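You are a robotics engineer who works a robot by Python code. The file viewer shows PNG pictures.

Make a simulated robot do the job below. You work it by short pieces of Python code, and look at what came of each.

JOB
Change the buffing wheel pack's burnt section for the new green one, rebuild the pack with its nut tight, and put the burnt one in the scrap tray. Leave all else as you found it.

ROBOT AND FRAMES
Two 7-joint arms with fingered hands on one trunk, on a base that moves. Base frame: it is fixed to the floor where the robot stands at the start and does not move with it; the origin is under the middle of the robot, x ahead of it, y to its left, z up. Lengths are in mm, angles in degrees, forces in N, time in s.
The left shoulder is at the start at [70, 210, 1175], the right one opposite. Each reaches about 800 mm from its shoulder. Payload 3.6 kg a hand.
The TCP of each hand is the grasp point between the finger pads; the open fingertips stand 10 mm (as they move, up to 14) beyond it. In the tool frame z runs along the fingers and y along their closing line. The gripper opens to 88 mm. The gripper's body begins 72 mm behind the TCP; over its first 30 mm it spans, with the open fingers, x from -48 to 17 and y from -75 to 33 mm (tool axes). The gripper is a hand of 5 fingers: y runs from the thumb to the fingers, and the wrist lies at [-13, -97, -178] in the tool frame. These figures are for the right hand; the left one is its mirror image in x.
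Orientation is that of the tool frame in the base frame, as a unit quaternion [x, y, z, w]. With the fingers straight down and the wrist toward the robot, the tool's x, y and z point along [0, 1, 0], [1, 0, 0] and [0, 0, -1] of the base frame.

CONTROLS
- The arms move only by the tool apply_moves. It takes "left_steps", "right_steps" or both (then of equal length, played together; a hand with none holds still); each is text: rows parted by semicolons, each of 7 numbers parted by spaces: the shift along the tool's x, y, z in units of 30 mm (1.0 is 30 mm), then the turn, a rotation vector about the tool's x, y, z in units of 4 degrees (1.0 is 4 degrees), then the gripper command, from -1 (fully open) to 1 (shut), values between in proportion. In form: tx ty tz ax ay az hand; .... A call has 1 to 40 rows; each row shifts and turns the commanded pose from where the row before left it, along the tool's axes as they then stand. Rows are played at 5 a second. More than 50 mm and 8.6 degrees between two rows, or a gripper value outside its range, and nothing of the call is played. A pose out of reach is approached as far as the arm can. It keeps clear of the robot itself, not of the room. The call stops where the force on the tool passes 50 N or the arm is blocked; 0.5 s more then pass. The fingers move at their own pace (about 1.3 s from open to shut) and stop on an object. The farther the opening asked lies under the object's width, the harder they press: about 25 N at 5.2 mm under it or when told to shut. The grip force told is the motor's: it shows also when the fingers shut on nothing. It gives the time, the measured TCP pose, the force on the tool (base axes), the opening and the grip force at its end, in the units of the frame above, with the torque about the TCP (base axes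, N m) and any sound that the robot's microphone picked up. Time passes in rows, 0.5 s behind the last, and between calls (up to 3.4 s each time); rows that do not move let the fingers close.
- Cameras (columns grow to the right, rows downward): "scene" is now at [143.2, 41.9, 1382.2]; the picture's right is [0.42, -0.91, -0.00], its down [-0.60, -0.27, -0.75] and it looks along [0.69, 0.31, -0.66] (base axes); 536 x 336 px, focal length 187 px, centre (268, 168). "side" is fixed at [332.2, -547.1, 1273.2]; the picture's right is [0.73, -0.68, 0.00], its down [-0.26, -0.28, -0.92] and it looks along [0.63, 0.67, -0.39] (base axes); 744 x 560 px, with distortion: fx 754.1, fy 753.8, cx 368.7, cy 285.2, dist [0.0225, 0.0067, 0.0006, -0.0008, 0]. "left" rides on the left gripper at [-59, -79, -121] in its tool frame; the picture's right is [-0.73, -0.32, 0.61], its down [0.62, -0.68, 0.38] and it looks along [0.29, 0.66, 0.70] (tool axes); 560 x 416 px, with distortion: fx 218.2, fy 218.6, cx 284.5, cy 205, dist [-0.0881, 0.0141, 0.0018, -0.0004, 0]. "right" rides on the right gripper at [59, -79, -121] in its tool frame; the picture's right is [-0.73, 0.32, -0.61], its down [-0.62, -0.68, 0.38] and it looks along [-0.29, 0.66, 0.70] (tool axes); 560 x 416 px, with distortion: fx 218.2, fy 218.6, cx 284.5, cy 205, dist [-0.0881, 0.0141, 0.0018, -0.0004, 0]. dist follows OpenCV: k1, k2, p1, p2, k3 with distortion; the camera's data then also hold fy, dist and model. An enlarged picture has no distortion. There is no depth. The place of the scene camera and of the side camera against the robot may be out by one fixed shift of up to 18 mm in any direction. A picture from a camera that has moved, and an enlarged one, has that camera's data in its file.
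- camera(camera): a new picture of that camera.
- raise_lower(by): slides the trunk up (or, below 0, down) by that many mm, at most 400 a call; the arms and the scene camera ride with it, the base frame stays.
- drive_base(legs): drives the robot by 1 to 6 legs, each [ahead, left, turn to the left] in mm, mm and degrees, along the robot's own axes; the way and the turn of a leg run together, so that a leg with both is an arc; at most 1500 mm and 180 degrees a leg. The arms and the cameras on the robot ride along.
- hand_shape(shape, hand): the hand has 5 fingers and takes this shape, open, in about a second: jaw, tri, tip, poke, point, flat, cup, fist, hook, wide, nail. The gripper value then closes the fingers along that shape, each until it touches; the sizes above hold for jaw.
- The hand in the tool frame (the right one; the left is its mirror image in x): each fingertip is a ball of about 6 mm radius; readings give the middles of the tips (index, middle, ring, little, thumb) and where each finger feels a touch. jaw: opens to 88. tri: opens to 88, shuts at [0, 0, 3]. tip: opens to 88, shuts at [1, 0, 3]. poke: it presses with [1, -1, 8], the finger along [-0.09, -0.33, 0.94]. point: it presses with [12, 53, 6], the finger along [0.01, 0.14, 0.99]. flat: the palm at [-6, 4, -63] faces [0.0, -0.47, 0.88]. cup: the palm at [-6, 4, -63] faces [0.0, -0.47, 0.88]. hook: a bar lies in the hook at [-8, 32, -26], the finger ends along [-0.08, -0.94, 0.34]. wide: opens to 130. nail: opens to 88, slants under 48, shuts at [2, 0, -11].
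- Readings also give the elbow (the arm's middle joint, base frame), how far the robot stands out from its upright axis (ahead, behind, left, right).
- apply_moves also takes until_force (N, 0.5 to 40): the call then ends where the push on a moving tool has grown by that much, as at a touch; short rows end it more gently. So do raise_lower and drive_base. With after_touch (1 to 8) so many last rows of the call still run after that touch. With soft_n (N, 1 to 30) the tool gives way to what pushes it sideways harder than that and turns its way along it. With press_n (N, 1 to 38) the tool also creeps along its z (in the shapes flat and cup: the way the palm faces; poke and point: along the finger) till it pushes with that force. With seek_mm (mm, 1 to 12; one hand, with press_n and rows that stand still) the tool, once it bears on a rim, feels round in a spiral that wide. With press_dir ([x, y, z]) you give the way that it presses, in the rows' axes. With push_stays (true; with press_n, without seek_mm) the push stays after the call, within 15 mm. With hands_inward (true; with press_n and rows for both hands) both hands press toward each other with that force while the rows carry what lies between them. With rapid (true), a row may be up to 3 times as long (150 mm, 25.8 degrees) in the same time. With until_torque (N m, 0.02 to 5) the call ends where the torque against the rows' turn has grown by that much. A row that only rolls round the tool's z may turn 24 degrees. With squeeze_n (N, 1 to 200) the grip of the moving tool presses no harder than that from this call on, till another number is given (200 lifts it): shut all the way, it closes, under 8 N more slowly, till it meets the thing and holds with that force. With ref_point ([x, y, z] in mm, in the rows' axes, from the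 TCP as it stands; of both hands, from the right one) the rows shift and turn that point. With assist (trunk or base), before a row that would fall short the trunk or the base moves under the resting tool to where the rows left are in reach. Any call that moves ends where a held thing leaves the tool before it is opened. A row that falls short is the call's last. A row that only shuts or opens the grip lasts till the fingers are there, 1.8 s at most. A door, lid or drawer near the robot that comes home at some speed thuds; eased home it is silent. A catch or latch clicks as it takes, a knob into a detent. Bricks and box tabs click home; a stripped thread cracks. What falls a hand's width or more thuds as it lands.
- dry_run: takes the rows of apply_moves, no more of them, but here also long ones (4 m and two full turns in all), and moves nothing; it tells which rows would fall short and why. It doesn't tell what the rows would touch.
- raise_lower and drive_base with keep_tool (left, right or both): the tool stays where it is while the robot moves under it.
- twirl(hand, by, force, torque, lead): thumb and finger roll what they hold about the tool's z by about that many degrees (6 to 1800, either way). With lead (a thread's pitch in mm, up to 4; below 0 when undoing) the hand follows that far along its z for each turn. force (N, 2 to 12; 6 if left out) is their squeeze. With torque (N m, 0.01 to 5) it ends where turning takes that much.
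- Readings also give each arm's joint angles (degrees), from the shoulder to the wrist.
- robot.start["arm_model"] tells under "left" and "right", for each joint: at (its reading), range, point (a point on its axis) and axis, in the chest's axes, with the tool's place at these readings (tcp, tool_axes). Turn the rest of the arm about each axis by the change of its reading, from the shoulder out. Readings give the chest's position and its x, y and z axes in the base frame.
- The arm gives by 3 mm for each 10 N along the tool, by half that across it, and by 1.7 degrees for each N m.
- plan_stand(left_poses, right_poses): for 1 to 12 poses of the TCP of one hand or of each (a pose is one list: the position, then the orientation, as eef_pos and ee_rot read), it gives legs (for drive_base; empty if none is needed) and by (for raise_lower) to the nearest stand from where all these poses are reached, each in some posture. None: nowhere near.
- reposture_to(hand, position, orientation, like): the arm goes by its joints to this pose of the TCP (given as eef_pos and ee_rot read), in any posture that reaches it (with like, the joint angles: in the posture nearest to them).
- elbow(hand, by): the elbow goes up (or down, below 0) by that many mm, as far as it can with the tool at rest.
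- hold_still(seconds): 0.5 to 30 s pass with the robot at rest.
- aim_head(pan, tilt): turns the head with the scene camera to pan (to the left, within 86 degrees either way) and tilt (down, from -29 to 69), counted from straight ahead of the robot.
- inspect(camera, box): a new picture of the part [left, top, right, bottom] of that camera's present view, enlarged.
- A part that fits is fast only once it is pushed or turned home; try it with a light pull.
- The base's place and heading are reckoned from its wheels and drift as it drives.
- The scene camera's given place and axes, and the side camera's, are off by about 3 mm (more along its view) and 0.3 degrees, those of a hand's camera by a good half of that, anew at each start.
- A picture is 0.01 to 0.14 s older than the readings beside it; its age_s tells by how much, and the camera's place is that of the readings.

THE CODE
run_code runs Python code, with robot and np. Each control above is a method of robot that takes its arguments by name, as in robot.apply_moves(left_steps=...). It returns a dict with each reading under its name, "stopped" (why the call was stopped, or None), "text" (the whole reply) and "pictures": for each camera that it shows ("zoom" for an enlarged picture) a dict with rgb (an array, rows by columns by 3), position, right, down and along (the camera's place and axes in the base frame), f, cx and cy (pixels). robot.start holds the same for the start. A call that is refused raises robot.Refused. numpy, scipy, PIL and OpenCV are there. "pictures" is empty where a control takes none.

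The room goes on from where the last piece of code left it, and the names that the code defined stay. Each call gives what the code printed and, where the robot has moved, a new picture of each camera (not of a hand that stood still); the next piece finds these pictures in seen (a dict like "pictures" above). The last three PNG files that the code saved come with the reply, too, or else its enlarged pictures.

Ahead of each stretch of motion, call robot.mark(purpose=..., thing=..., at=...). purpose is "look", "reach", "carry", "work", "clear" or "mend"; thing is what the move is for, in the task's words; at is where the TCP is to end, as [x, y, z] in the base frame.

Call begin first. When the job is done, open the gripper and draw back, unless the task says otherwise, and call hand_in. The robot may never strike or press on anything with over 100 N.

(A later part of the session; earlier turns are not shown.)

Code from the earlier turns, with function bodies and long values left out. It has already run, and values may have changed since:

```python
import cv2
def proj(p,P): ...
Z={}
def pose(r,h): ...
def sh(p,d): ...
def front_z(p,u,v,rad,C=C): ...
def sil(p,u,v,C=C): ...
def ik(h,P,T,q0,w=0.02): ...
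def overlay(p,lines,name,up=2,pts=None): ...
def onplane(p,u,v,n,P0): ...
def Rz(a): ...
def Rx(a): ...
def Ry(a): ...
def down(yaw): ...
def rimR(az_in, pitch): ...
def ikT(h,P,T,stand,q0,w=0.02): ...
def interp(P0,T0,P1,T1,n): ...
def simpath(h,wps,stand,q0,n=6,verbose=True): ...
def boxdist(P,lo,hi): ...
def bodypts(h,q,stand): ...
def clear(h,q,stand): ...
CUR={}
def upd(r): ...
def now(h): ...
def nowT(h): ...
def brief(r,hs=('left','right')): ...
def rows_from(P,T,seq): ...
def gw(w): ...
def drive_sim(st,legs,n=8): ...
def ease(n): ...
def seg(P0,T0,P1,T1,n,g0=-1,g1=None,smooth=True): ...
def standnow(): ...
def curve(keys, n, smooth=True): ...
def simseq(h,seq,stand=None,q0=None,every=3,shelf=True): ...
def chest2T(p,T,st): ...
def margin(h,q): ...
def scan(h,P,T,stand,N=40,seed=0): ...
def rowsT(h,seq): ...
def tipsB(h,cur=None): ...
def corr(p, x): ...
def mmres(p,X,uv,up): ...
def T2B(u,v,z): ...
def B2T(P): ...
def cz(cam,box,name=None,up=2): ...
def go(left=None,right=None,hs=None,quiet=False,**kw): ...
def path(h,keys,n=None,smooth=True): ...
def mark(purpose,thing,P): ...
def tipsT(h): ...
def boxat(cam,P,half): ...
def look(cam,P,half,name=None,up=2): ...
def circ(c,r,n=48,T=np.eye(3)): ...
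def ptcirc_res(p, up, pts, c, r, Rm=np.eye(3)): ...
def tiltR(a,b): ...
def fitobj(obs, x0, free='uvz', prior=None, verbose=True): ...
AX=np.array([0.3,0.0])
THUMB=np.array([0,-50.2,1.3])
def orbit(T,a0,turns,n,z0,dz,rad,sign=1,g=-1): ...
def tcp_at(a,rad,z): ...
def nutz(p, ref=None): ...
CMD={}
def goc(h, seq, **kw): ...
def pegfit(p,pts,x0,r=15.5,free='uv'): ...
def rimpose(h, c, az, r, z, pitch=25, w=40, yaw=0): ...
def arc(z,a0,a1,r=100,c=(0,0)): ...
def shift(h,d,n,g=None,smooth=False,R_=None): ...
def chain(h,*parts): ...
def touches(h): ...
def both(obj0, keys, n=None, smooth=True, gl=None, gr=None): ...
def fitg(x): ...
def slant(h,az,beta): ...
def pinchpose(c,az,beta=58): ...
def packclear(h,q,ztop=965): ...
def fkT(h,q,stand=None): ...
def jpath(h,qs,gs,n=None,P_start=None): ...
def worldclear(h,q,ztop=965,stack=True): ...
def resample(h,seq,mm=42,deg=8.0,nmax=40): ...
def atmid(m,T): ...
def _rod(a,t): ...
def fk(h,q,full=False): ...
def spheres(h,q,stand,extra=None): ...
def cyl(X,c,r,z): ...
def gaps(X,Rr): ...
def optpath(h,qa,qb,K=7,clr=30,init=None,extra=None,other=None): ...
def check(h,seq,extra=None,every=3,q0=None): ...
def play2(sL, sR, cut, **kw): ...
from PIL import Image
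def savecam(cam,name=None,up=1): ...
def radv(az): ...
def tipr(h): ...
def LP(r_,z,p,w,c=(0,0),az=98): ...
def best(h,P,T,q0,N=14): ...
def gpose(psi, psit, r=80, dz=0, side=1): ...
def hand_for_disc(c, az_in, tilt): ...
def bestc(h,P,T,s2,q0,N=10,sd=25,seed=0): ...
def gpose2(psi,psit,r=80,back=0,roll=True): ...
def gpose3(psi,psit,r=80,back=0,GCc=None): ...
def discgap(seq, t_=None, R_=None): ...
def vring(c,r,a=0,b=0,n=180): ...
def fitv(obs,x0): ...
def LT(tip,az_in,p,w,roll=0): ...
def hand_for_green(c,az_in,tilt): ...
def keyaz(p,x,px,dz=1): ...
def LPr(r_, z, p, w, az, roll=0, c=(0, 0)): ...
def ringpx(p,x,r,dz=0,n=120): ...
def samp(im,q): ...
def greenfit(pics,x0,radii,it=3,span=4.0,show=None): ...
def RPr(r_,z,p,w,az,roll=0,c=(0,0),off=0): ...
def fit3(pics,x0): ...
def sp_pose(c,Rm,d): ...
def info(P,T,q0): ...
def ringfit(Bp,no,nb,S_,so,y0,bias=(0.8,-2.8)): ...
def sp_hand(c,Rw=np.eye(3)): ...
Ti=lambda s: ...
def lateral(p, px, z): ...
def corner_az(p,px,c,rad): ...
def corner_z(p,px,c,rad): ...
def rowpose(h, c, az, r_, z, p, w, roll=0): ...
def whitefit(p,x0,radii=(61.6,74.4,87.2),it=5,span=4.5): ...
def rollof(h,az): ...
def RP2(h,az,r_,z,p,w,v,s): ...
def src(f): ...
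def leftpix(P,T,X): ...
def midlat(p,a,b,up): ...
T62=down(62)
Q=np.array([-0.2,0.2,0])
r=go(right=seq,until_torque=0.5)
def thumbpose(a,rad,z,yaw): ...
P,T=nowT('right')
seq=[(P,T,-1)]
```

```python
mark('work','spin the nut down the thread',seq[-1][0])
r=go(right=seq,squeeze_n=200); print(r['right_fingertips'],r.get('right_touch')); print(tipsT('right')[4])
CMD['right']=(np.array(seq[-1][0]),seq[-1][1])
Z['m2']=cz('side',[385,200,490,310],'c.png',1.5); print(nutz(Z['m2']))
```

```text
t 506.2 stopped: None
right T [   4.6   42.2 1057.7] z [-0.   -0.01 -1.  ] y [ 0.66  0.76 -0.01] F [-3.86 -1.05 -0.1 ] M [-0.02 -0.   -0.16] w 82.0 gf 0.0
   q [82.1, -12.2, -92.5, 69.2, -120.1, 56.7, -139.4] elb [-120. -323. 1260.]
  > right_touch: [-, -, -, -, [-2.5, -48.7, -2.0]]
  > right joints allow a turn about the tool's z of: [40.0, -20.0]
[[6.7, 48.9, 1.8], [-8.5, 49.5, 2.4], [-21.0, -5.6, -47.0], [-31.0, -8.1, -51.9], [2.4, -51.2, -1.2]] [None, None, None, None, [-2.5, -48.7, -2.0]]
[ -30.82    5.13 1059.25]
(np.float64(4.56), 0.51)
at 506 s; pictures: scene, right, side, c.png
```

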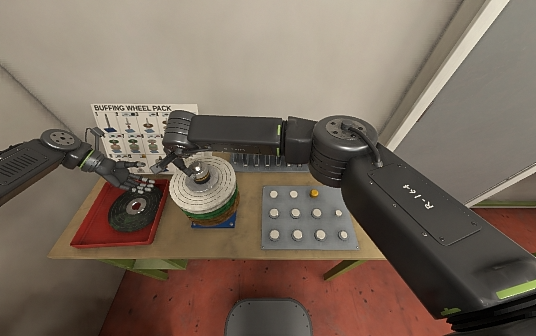

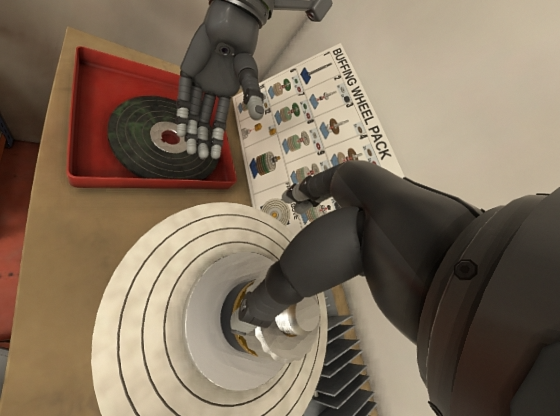

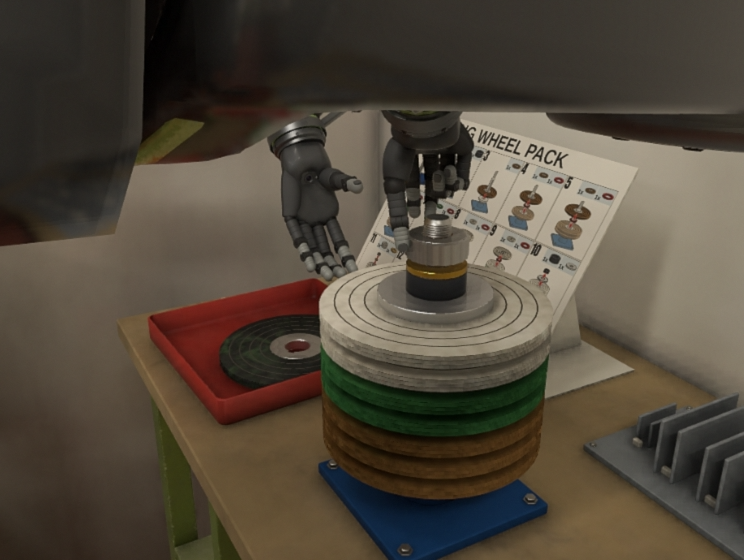

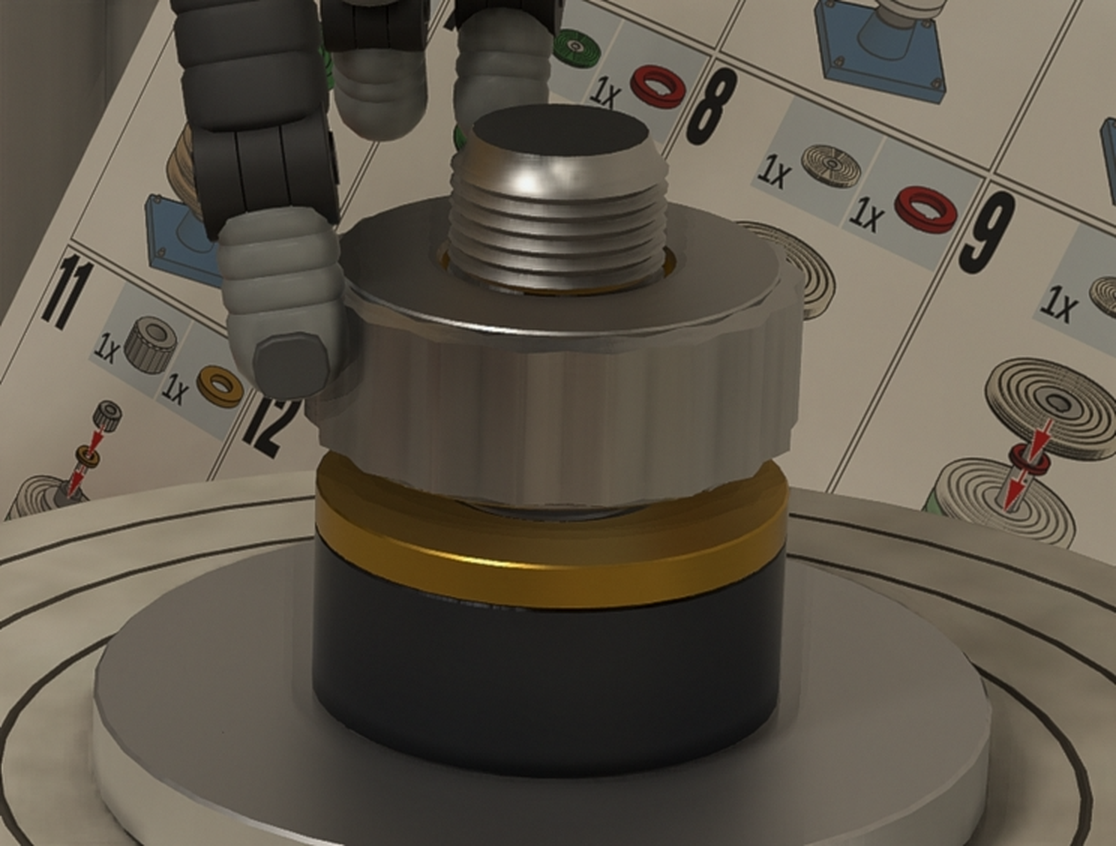

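```python
n=40; tot=1019
seq=[thumbpose(168-tot*i/n,25.5,1057-4.5*i/n,49) for i in range(1,n+1)]
mark('work','spin the nut down the thread',seq[-1][0])
r=go(right=seq); print(r['right_fingertips'],r.get('right_touch')); print(tipsT('right')[4])
Z['m3']=cz('side',[385,200,490,310],'c.png',1.5); print(nutz(Z['m3']))
Z['b']=look('left',[0,0,1050],40,'b.png')
```

```text
t 515.1 stopped: None
right T [  18.3   15.6 1052.4] z [-0.  0. -1.] y [0.65 0.76 0.  ] F [-0.45 -9.48  1.7 ] M [-0.    0.06  0.19] w 87.1 gf 0.1
   q [80.6, -7.3, -91.5, 72.6, -121.0, 55.9, -141.5] elb [-115. -349. 1253.]
  > right_touch: [-, -, -, -, [-6.6, -47.6, -7.0]]
  > right joints allow a turn about the tool's z of: [50.0, -20.0]
[[6.7, 48.9, 1.8], [-8.5, 49.5, 2.4], [-21.0, -5.6, -47.0], [-31.0, -8.1, -51.9], [-10.1, -53.0, -2.6]] [None, None, None, None, [-6.6, -47.6, -7.0]]
[  -8.61  -31.16 1054.82]
(np.float64(0.18), 0.53)
at 516 s; pictures: scene, right, side, c.png, b.png
```

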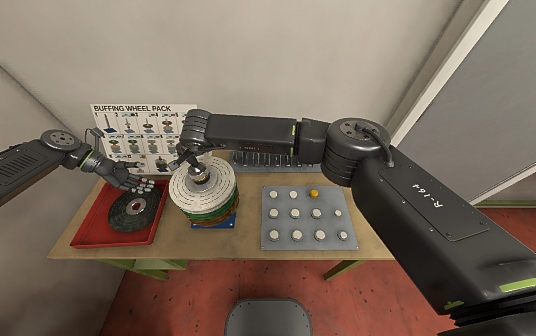

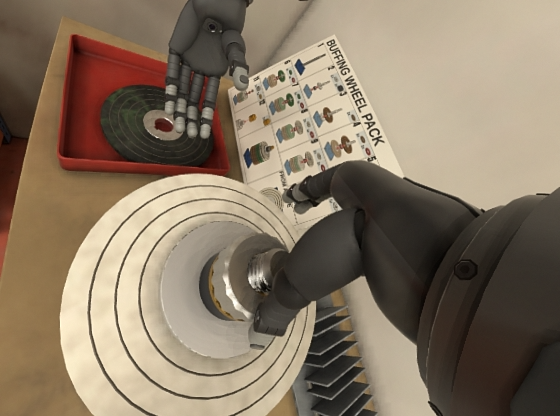

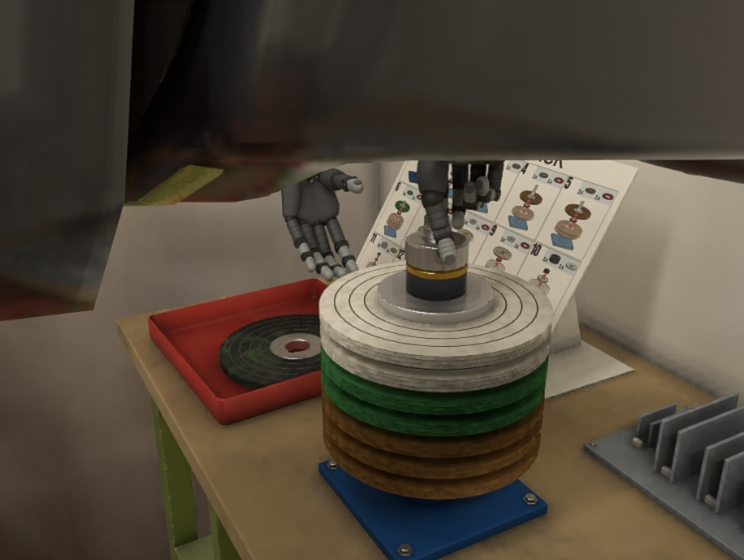

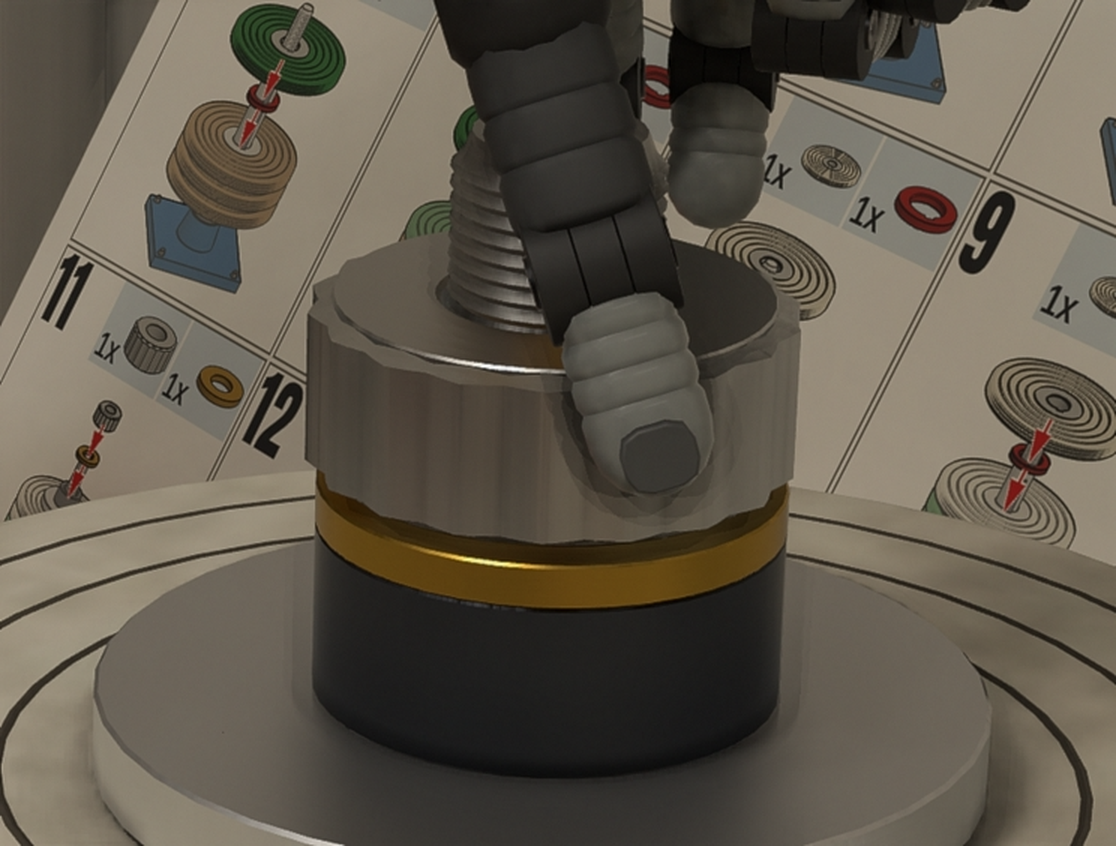

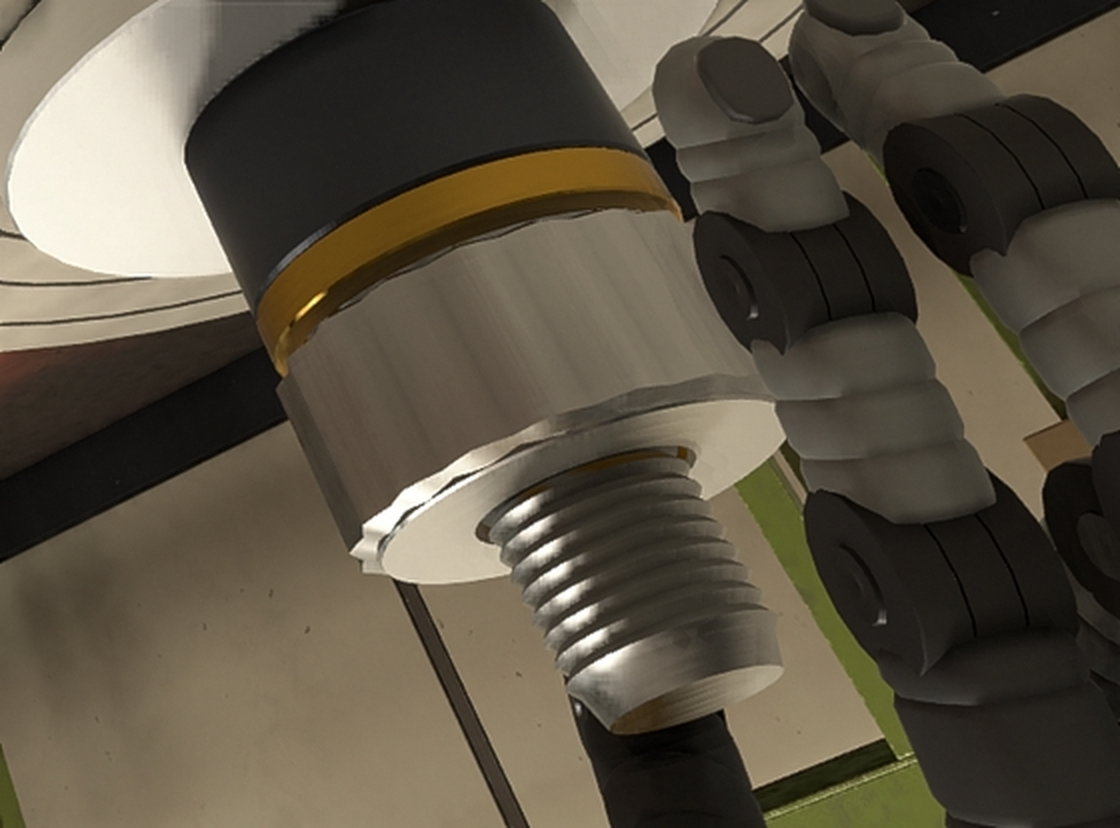

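```python
mark('work','tighten the nut',[0,0.5,1054])
T60=down(60); Pc=np.array([-0.4,0.7,1054.0])
P,T=nowT('right')
seq=seg(P,T,Pc,T60,4,-1,gw(70))+[(Pc,T60,gw(64))]
r=go(right=seq); print(r['right_fingertips'],r.get('right_touch'))
r=go(right=[(Pc,T60,gw(60)),(Pc,T60,1.0)]); print(r['right_fingertips'],r.get('right_touch'))
Z['m4']=cz('side',[385,200,490,310],'c.png',1.5); print(nutz(Z['m4']))
Z['r4']=look('right',[0,0,1052],62,'a.png'); Z['l4']=look('left',[0,0,1050],40,'b.png')
```

```text
t 517.8 stopped: None
right T [  -1.     2.3 1054.7] z [ 0. -0. -1.] y [ 0.5   0.87 -0.  ] F [ 0.31 -6.72 -0.2 ] M [-0.   -0.04  0.03] w 57.4 gf 8.1
   q [80.8, -2.6, -91.3, 79.1, -115.8, 53.8, -151.8] elb [-111. -371. 1253.]
  > right_touch: [[5.0, 26.0, 3.8], [-7.2, 26.3, 2.6], -, -, [-3.1, -26.6, 3.1]]
  > right joints allow a turn about the tool's z of: [70.0, -10.0]
[[7.2, 30.7, 4.4], [-8.0, 30.0, 3.3], [-21.2, -4.5, -55.4], [-30.1, -4.7, -59.4], [-3.5, -30.7, 2.7]] [[5.0, 26.0, 3.8], [-7.2, 26.3, 2.6], None, None, [-3.1, -26.6, 3.1]]
t 520.5 stopped: None
right T [   0.7    2.4 1054. ] z [ 0.  0. -1.] y [0.5  0.86 0.  ] F [1.1 1.4 0.2] M [-0.    0.01  0.  ] w 39.7 gf 24.6
   q [80.6, -2.3, -91.3, 79.3, -115.9, 53.4, -151.8] elb [-112. -372. 1252.]
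  > right_touch: [[7.4, 24.4, 3.1], [-6.4, 24.7, 3.2], -, -, [0.0, -27.8, 2.8]]
  > right joints allow a turn about the tool's z of: [70.0, -10.0]
[[7.6, 25.4, 2.4], [-6.2, 27.8, 2.6], [-20.7, -5.3, -54.2], [-29.7, -5.5, -59.0], [0.2, -32.2, 3.1]] [[7.4, 24.4, 3.1], [-6.4, 24.7, 3.2], None, None, [0.0, -27.8, 2.8]]
(np.float64(0.18), 0.54)
at 522 s; pictures: scene, right, side, c.png, a.png, b.png
```

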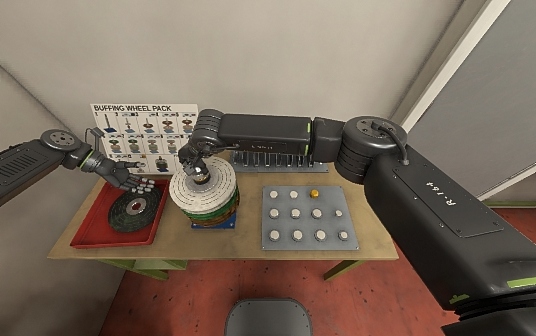

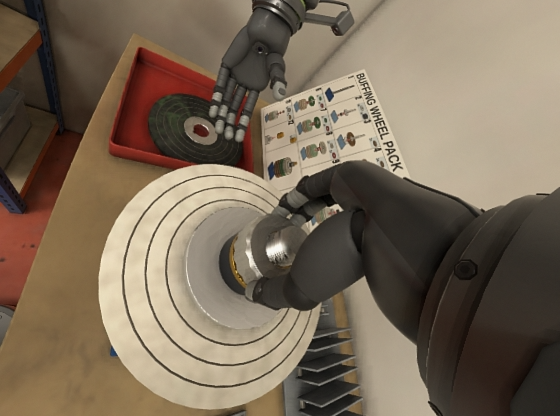

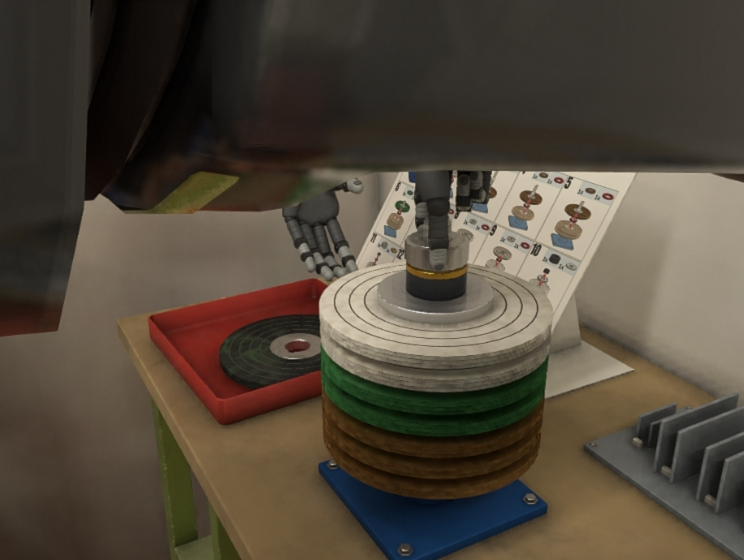

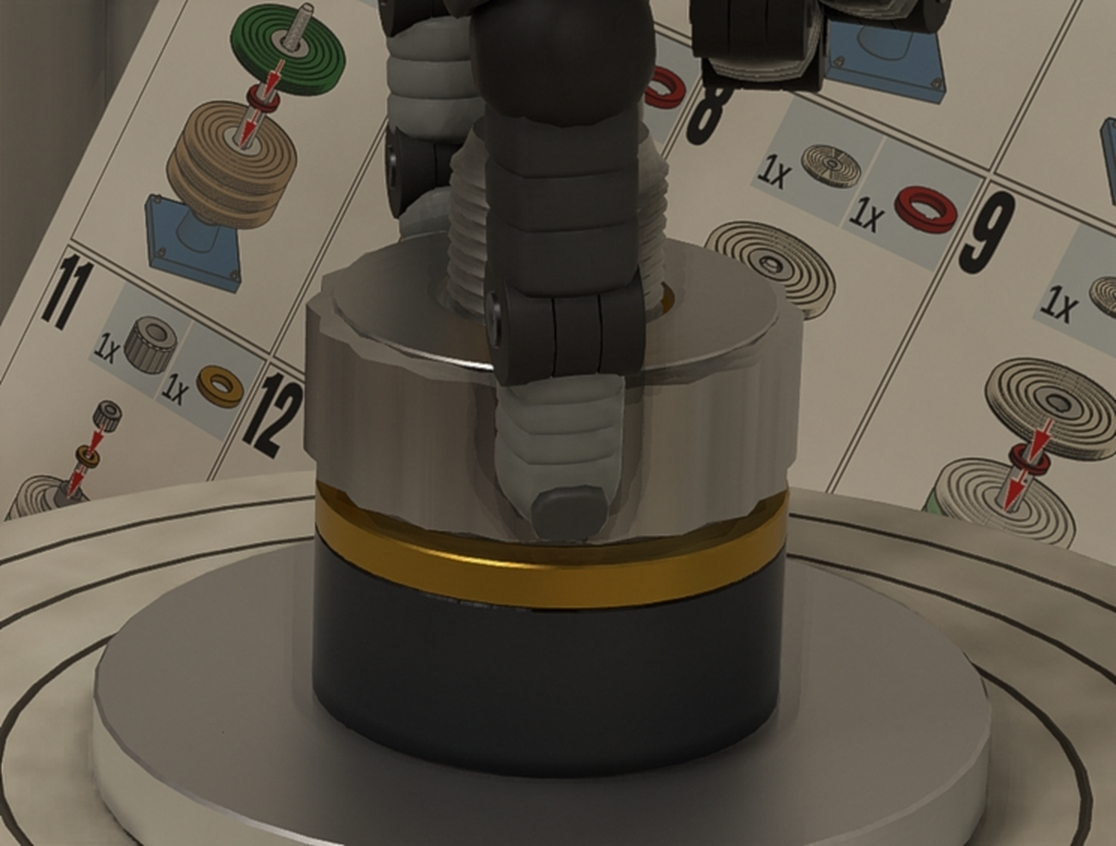

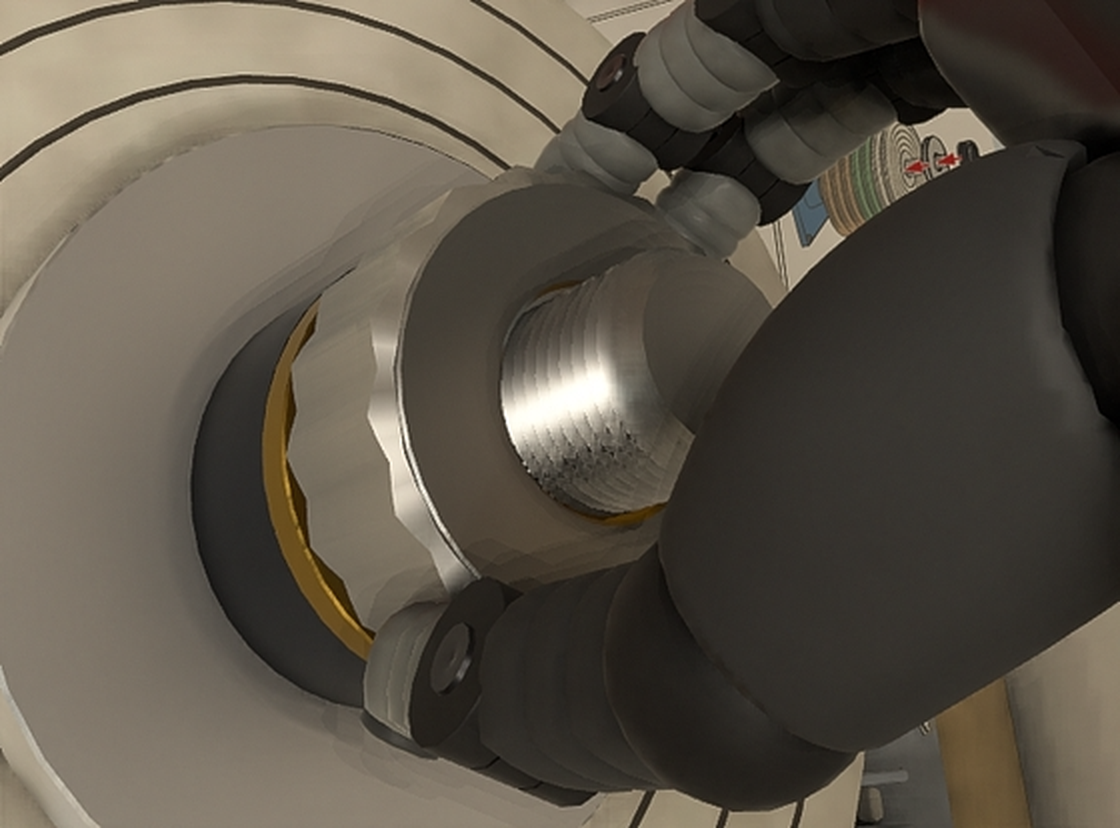

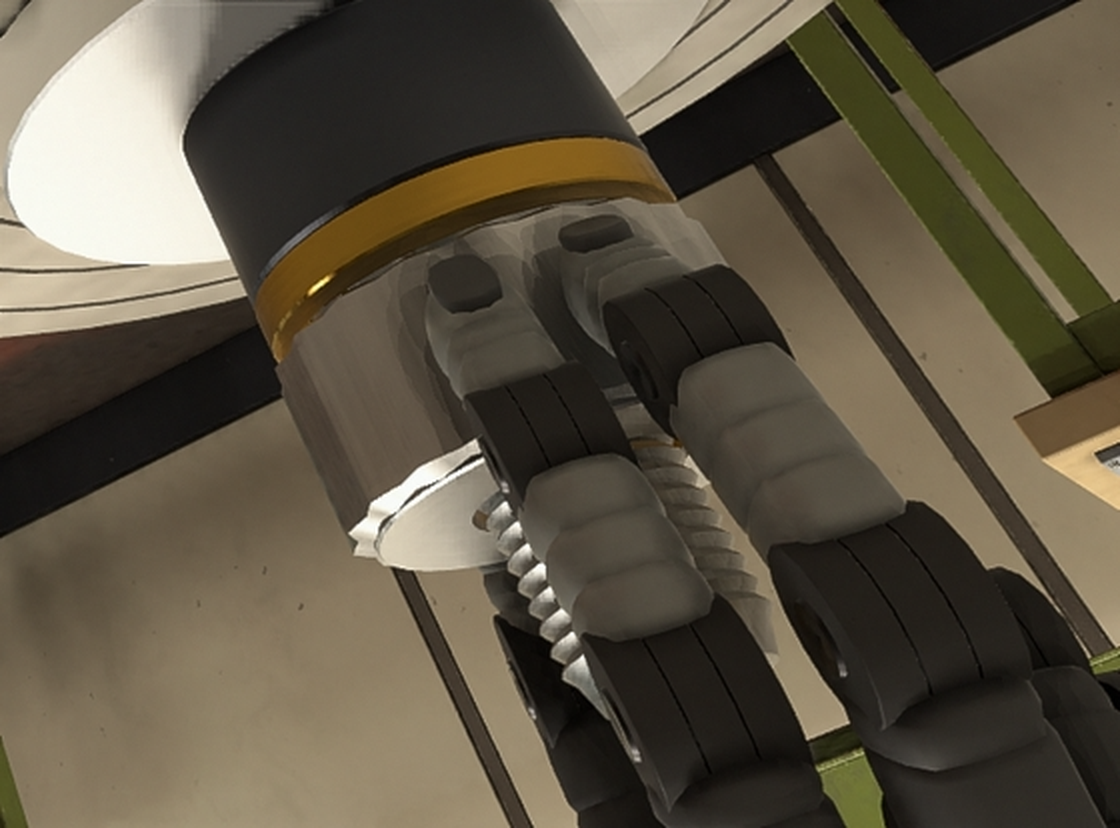

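```python
P,T=nowT('right'); c=np.array([0.0,0.8,P[2]]); off=P-c
seq=[(c+Rz(-3*i)@off+[0,0,-0.017*i],Rz(-3*i)@T,1.0) for i in range(1,21)]
r=go(right=seq,until_torque=0.9); print(r['right_fingertips'],r.get('right_touch'))
P2,T2=nowT('right'); print('yaw',np.degrees(np.arctan2(T2[1,1],T2[0,1])))
Z['m5']=cz('side',[385,200,490,310],'c.png',1.5); print(nutz(Z['m5']))
Z['r5']=look('right',[0,0,1052],62,'a.png'); Z['l5']=look('left',[0,0,1050],40,'b.png')
```

```text
t 529.7 stopped: None
right T [   0.5   10.1 1055.4] z [ 0.01  0.01 -1.  ] y [1.   0.02 0.01] F [ 2.65 25.26 -0.3 ] M [0.08 0.1  0.43] w 33.2 gf 24.8
   q [90.8, -16.4, -102.2, 74.8, -124.1, 79.9, -82.2] elb [-124. -300. 1293.]
  > right_touch: [[7.1, 21.7, 3.0], [-5.7, 26.9, 4.3], -, -, [11.1, -16.6, 1.2]]
  > right joints allow a turn about the tool's z of: [10.0, -70.0]
[[8.6, 23.4, 2.3], [-6.3, 30.2, 3.5], [-21.4, -2.7, -55.1], [-31.4, -3.6, -60.1], [12.2, -19.4, 0.8]] [[7.1, 21.7, 3.0], [-5.7, 26.9, 4.3], None, None, [11.1, -16.6, 1.2]]
yaw 1.1361107318125654
(np.float64(0.0), 0.71)
at 531 s; pictures: scene, right, side, c.png, a.png, b.png
```

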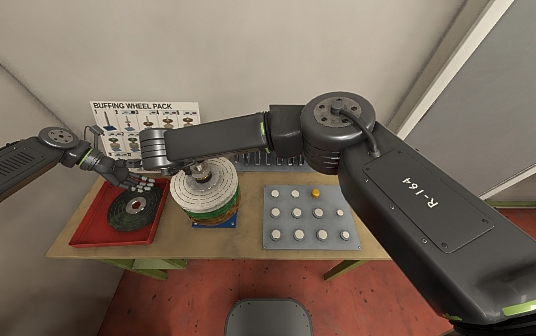

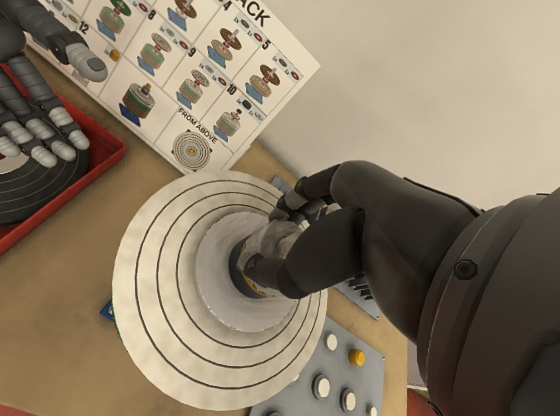

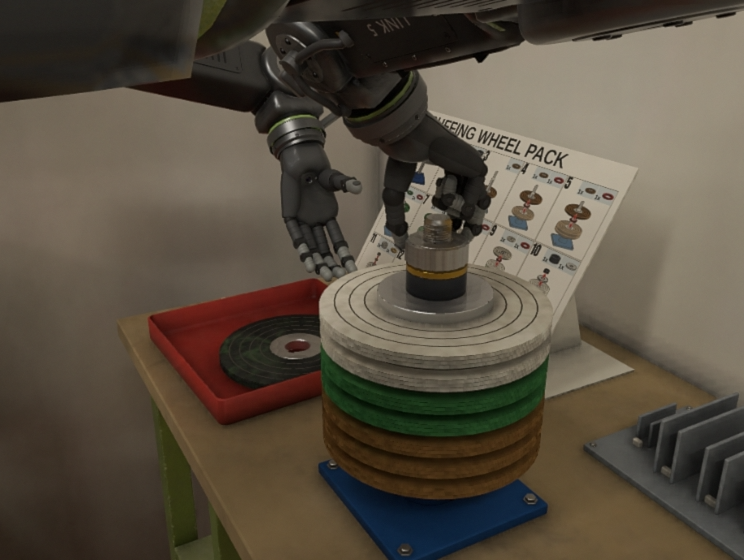

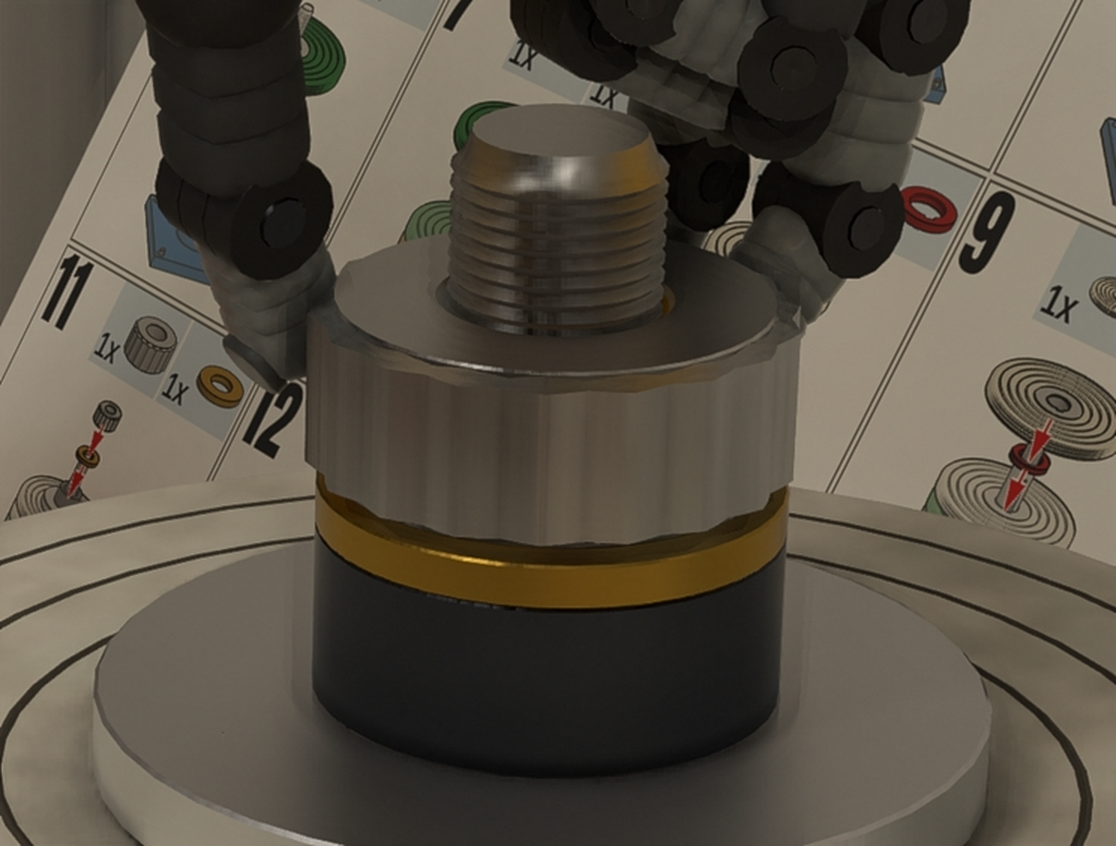

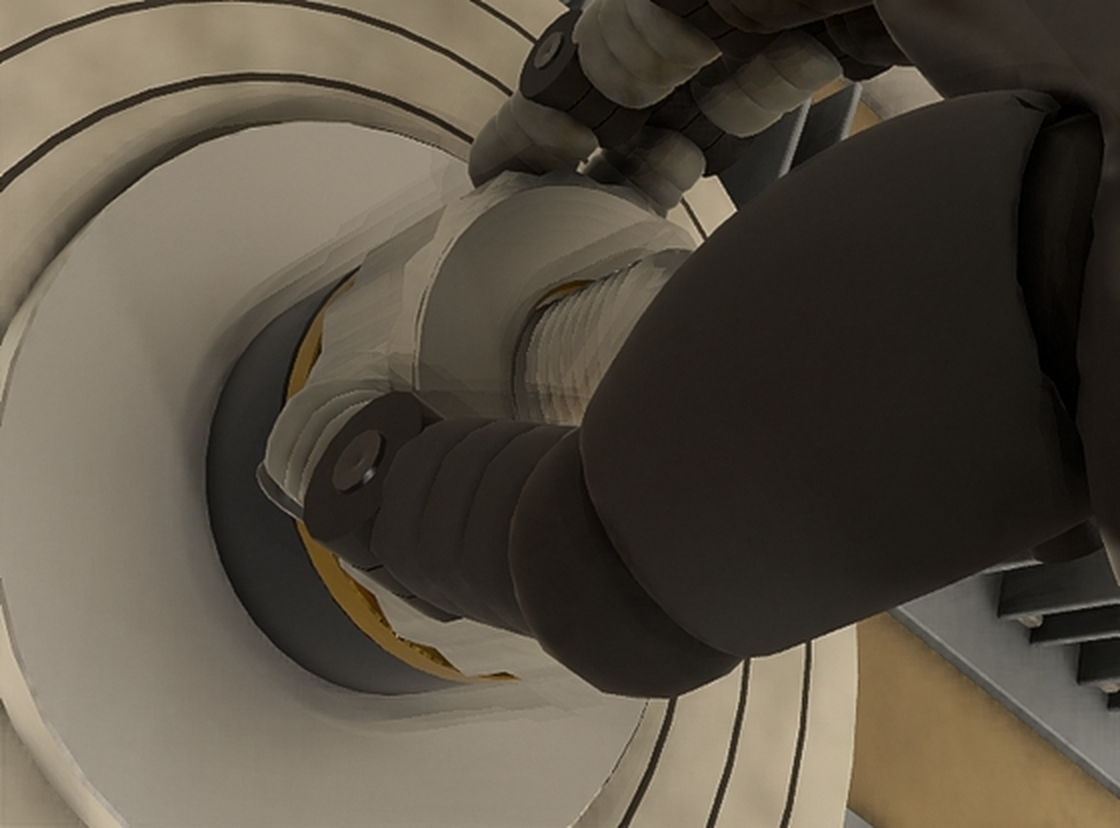

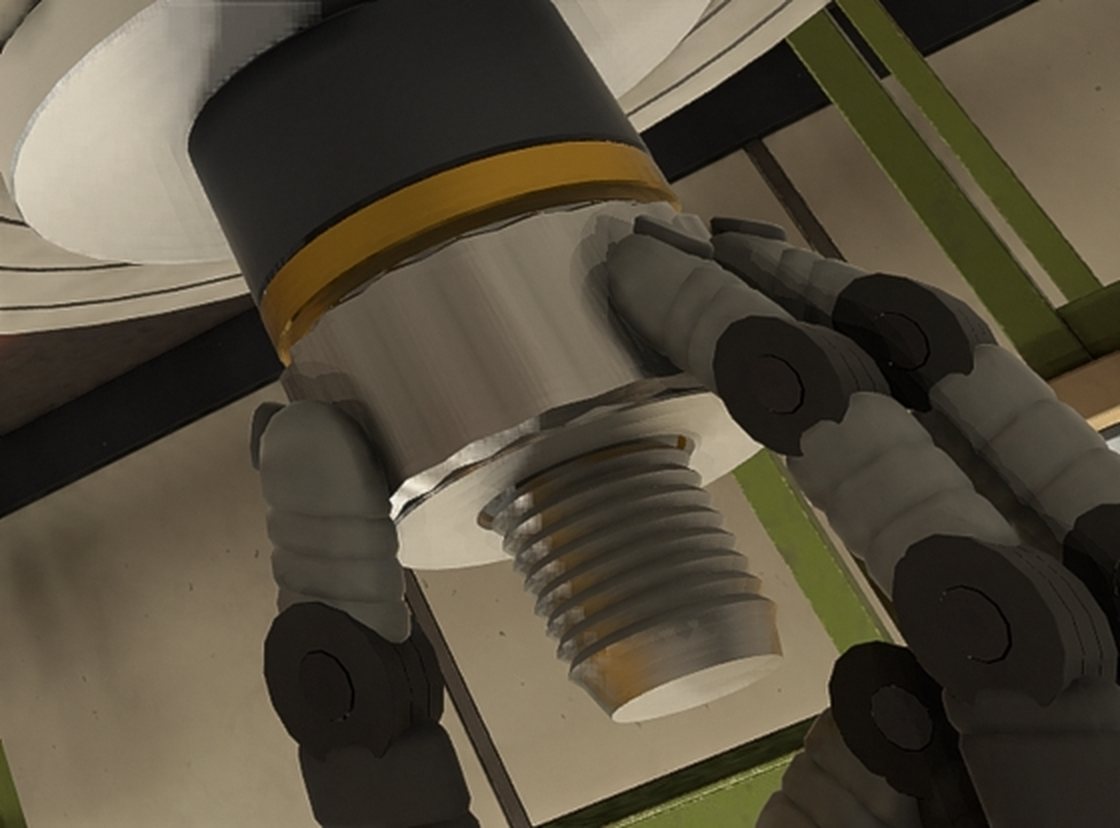

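```python
from scipy.ndimage import gaussian_filter1d
ims=[('n0',Z['n0']),('n1',Z['n1']),('n2',Z['n2']),('n3',Z['n3']),('m3',Z['m3']),('m4',Z['m4']),('m5',Z['m5'])]
tiles=[]
for nm,p in ims:
    t=p['rgb'][200:410,190:550].copy(); cv2.putText(t,nm,(5,20),0,0.6,(255,255,0),1); tiles.append(t)
tiles.append(np.zeros_like(tiles[0]))
Image.fromarray(np.vstack([np.hstack(tiles[0:2]),np.hstack(tiles[2:4]),np.hstack(tiles[4:6]),np.hstack(tiles[6:8])])).resize((1296,1512),Image.LANCZOS).save('a.png')
print(CUR.get('sound'),[k for k in CUR])
```

```text
None ['stopped', 'time_s', 'left_eef_pos', 'left_ee_rot', 'left_wrist_force', 'left_torque', 'left_grip_width', 'left_grip_force', 'left_shape', 'left_fingertips', 'left_joint angles', 'left_elbow', 'right_eef_pos', 'right_ee_rot', 'right_wrist_force', 'right_torque', 'right_grip_width', 'right_grip_force', 'right_shape', 'right_fingertips', 'right_joint angles', 'right_elbow', 'trunk travel left (down, up)', 'robot x, y, heading', 'stands out', 'chest position', 'chest axes', 'head pan, tilt', "left joints allow a turn about the tool's z of", "right joints allow a turn about the tool's z of", 'right_touch', 'heard', 'stopped in row 9 (right hand)', 'left_mean force', 'right_mean force', 'fingers rolled', 'strokes', 'stopped in row 3 (right hand)', 'stopped in row 10 (right hand)', 'right hand out of reach, approached as far as the arm can', 'stopped in row 8 (left hand)', 'stopped in row 6 (right hand)', 'left_touch', 'stopped in row 1 (left hand)', 'stopped in row 9 (left hand)', 'stopped in row 4 (left hand)', 'stopped in row 8 (right hand)', 'stopped in row 15 (right hand)']
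at 531 s; pictures: a.png
```

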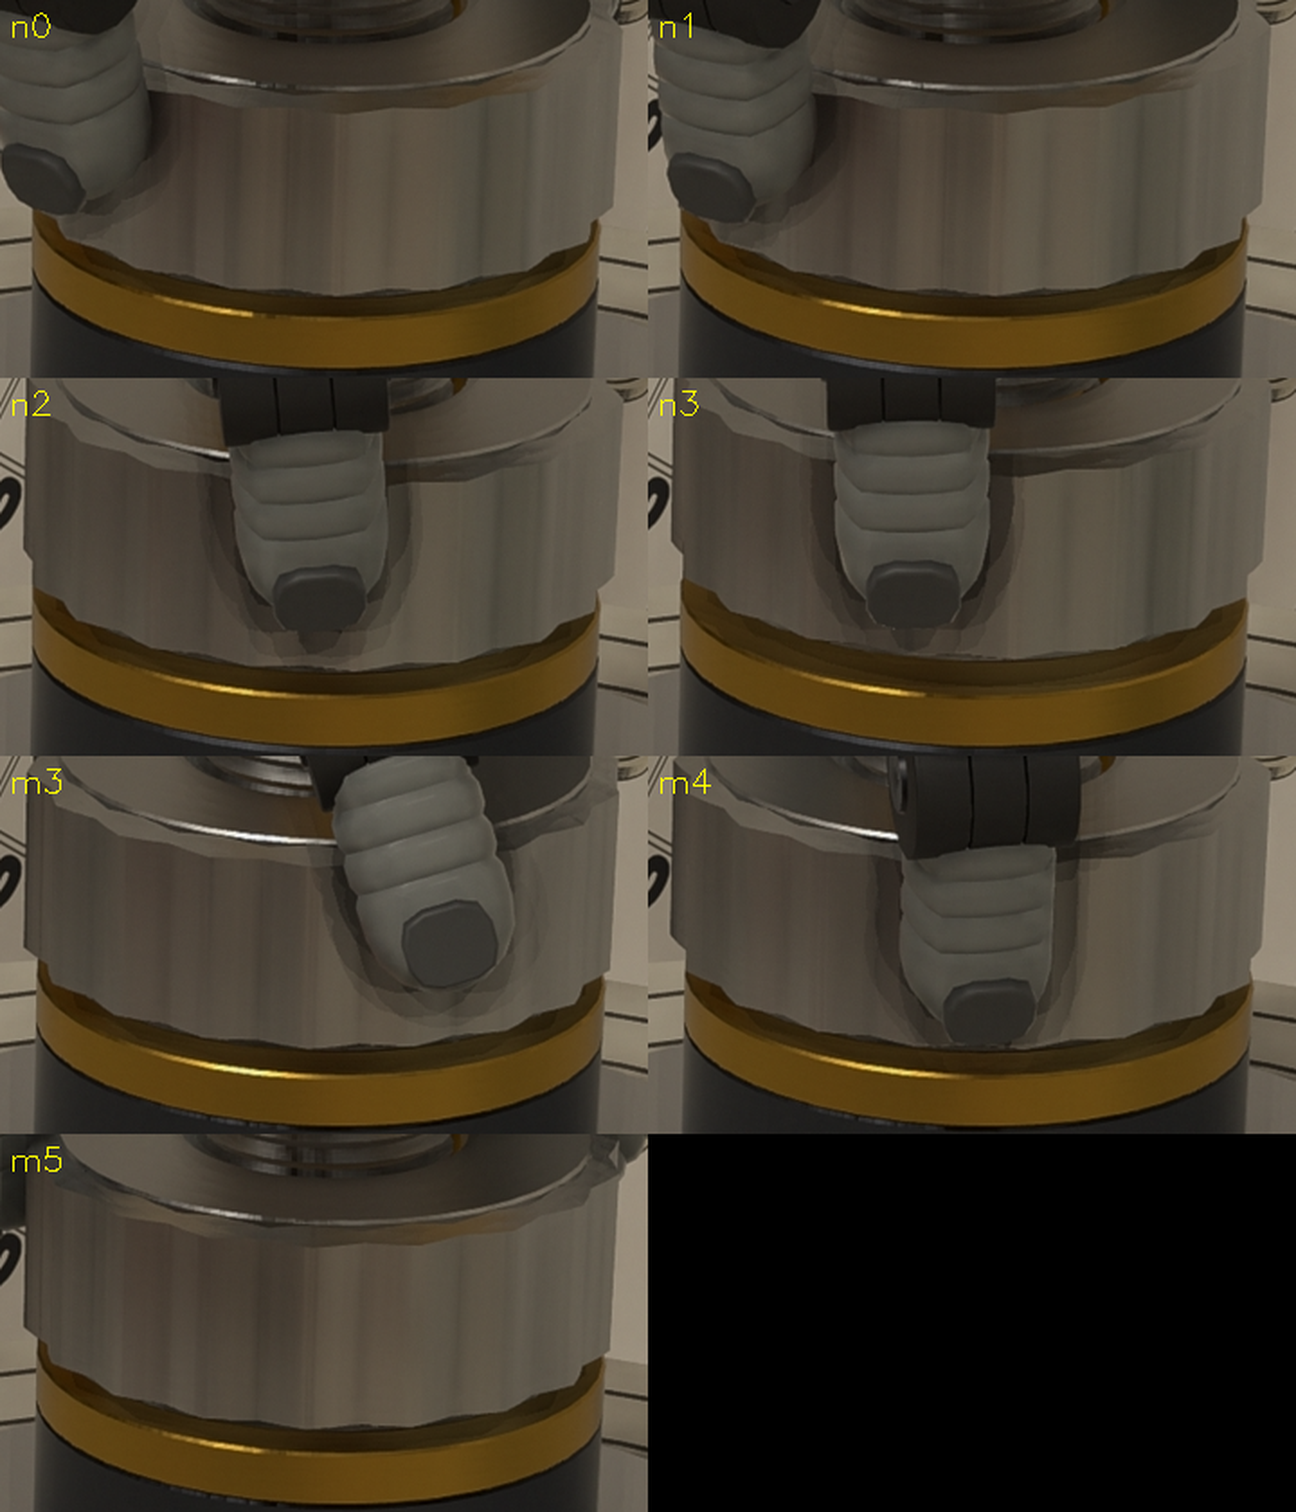

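```python
def ring_profile(p,r,z0,azs,dzs):
    g=cv2.cvtColor(p['rgb'],cv2.COLOR_RGB2GRAY).astype(np.float32); out=[]
    for dz in dzs:
        X=np.array([T2B(RC[0]+r*np.cos(a),RC[1]+r*np.sin(a),z0+dz) for a in np.radians(azs)]); q=proj(p,X).astype(np.float32)
        out.append(cv2.remap(g,q[:,0][None],q[:,1][None],cv2.INTER_CUBIC).mean())
    return np.array(out)
RC=(-0.4,0.3); dzs=np.arange(-1.5,2.0,0.03)
import matplotlib; matplotlib.use('Agg')
```

```text
Traceback (most recent call last):
  File "code204", line 9, in <module>
    import matplotlib; matplotlib.use('Agg')
    ^^^^^^^^^^^^^^^^^
ModuleNotFoundError: No module named 'matplotlib'
at 531 s; pictures: none, as the robot has not moved
```

```python
# strips of the top face's front edge, stretched upright, side by side
cols=[(300,330),(350,380),(400,430),(440,470)]
rows=[]
for c0,c1 in cols:
    row=[]
    for nm,p in ims:
        t=p['rgb'][228:258,c0:c1]; t=cv2.resize(t,(150,300),interpolation=cv2.INTER_CUBIC); t=np.clip(t.astype(float)*1.6,0,255).astype(np.uint8); cv2.putText(t,nm,(5,20),0,0.6,(255,255,0),1); row.append(t)
    rows.append(np.hstack(row))
Image.fromarray(np.vstack(rows)).save('a.png')
for c0,c1 in cols:
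    o=[]
    for nm,p in ims:
        g=cv2.cvtColor(p['rgb'],cv2.COLOR_RGB2GRAY).astype(np.float32); ys=[]
        for c in range(c0,c1):
            col=g[230:256,c]; d=np.diff(col); i=d[1:-1].argmax()+1
            w=np.clip(d[i-1:i+2],0,None); ys.append(230+i+0.5+(w@[-1,0,1])/max(w.sum(),1e-6))
        o.append((nm,round(float(np.median(ys)),2)))
    print(c0,o)
```

```text
300 [('n0', 243.01), ('n1', 246.88), ('n2', 238.38), ('n3', 242.56), ('m3', 240.67), ('m4', 241.1), ('m5', 242.24)]
350 [('n0', 251.91), ('n1', 247.06), ('n2', 248.01), ('n3', 241.13), ('m3', 245.45), ('m4', 251.26), ('m5', 247.6)]
400 [('n0', 246.25), ('n1', 246.19), ('n2', 244.38), ('n3', 251.78), ('m3', 245.49), ('m4', 248.88), ('m5', 246.2)]
440 [('n0', 241.86), ('n1', 240.74), ('n2', 240.03), ('n3', 247.71), ('m3', 235.87), ('m4', 240.95), ('m5', 240.84)]
at 531 s; pictures: a.png
```

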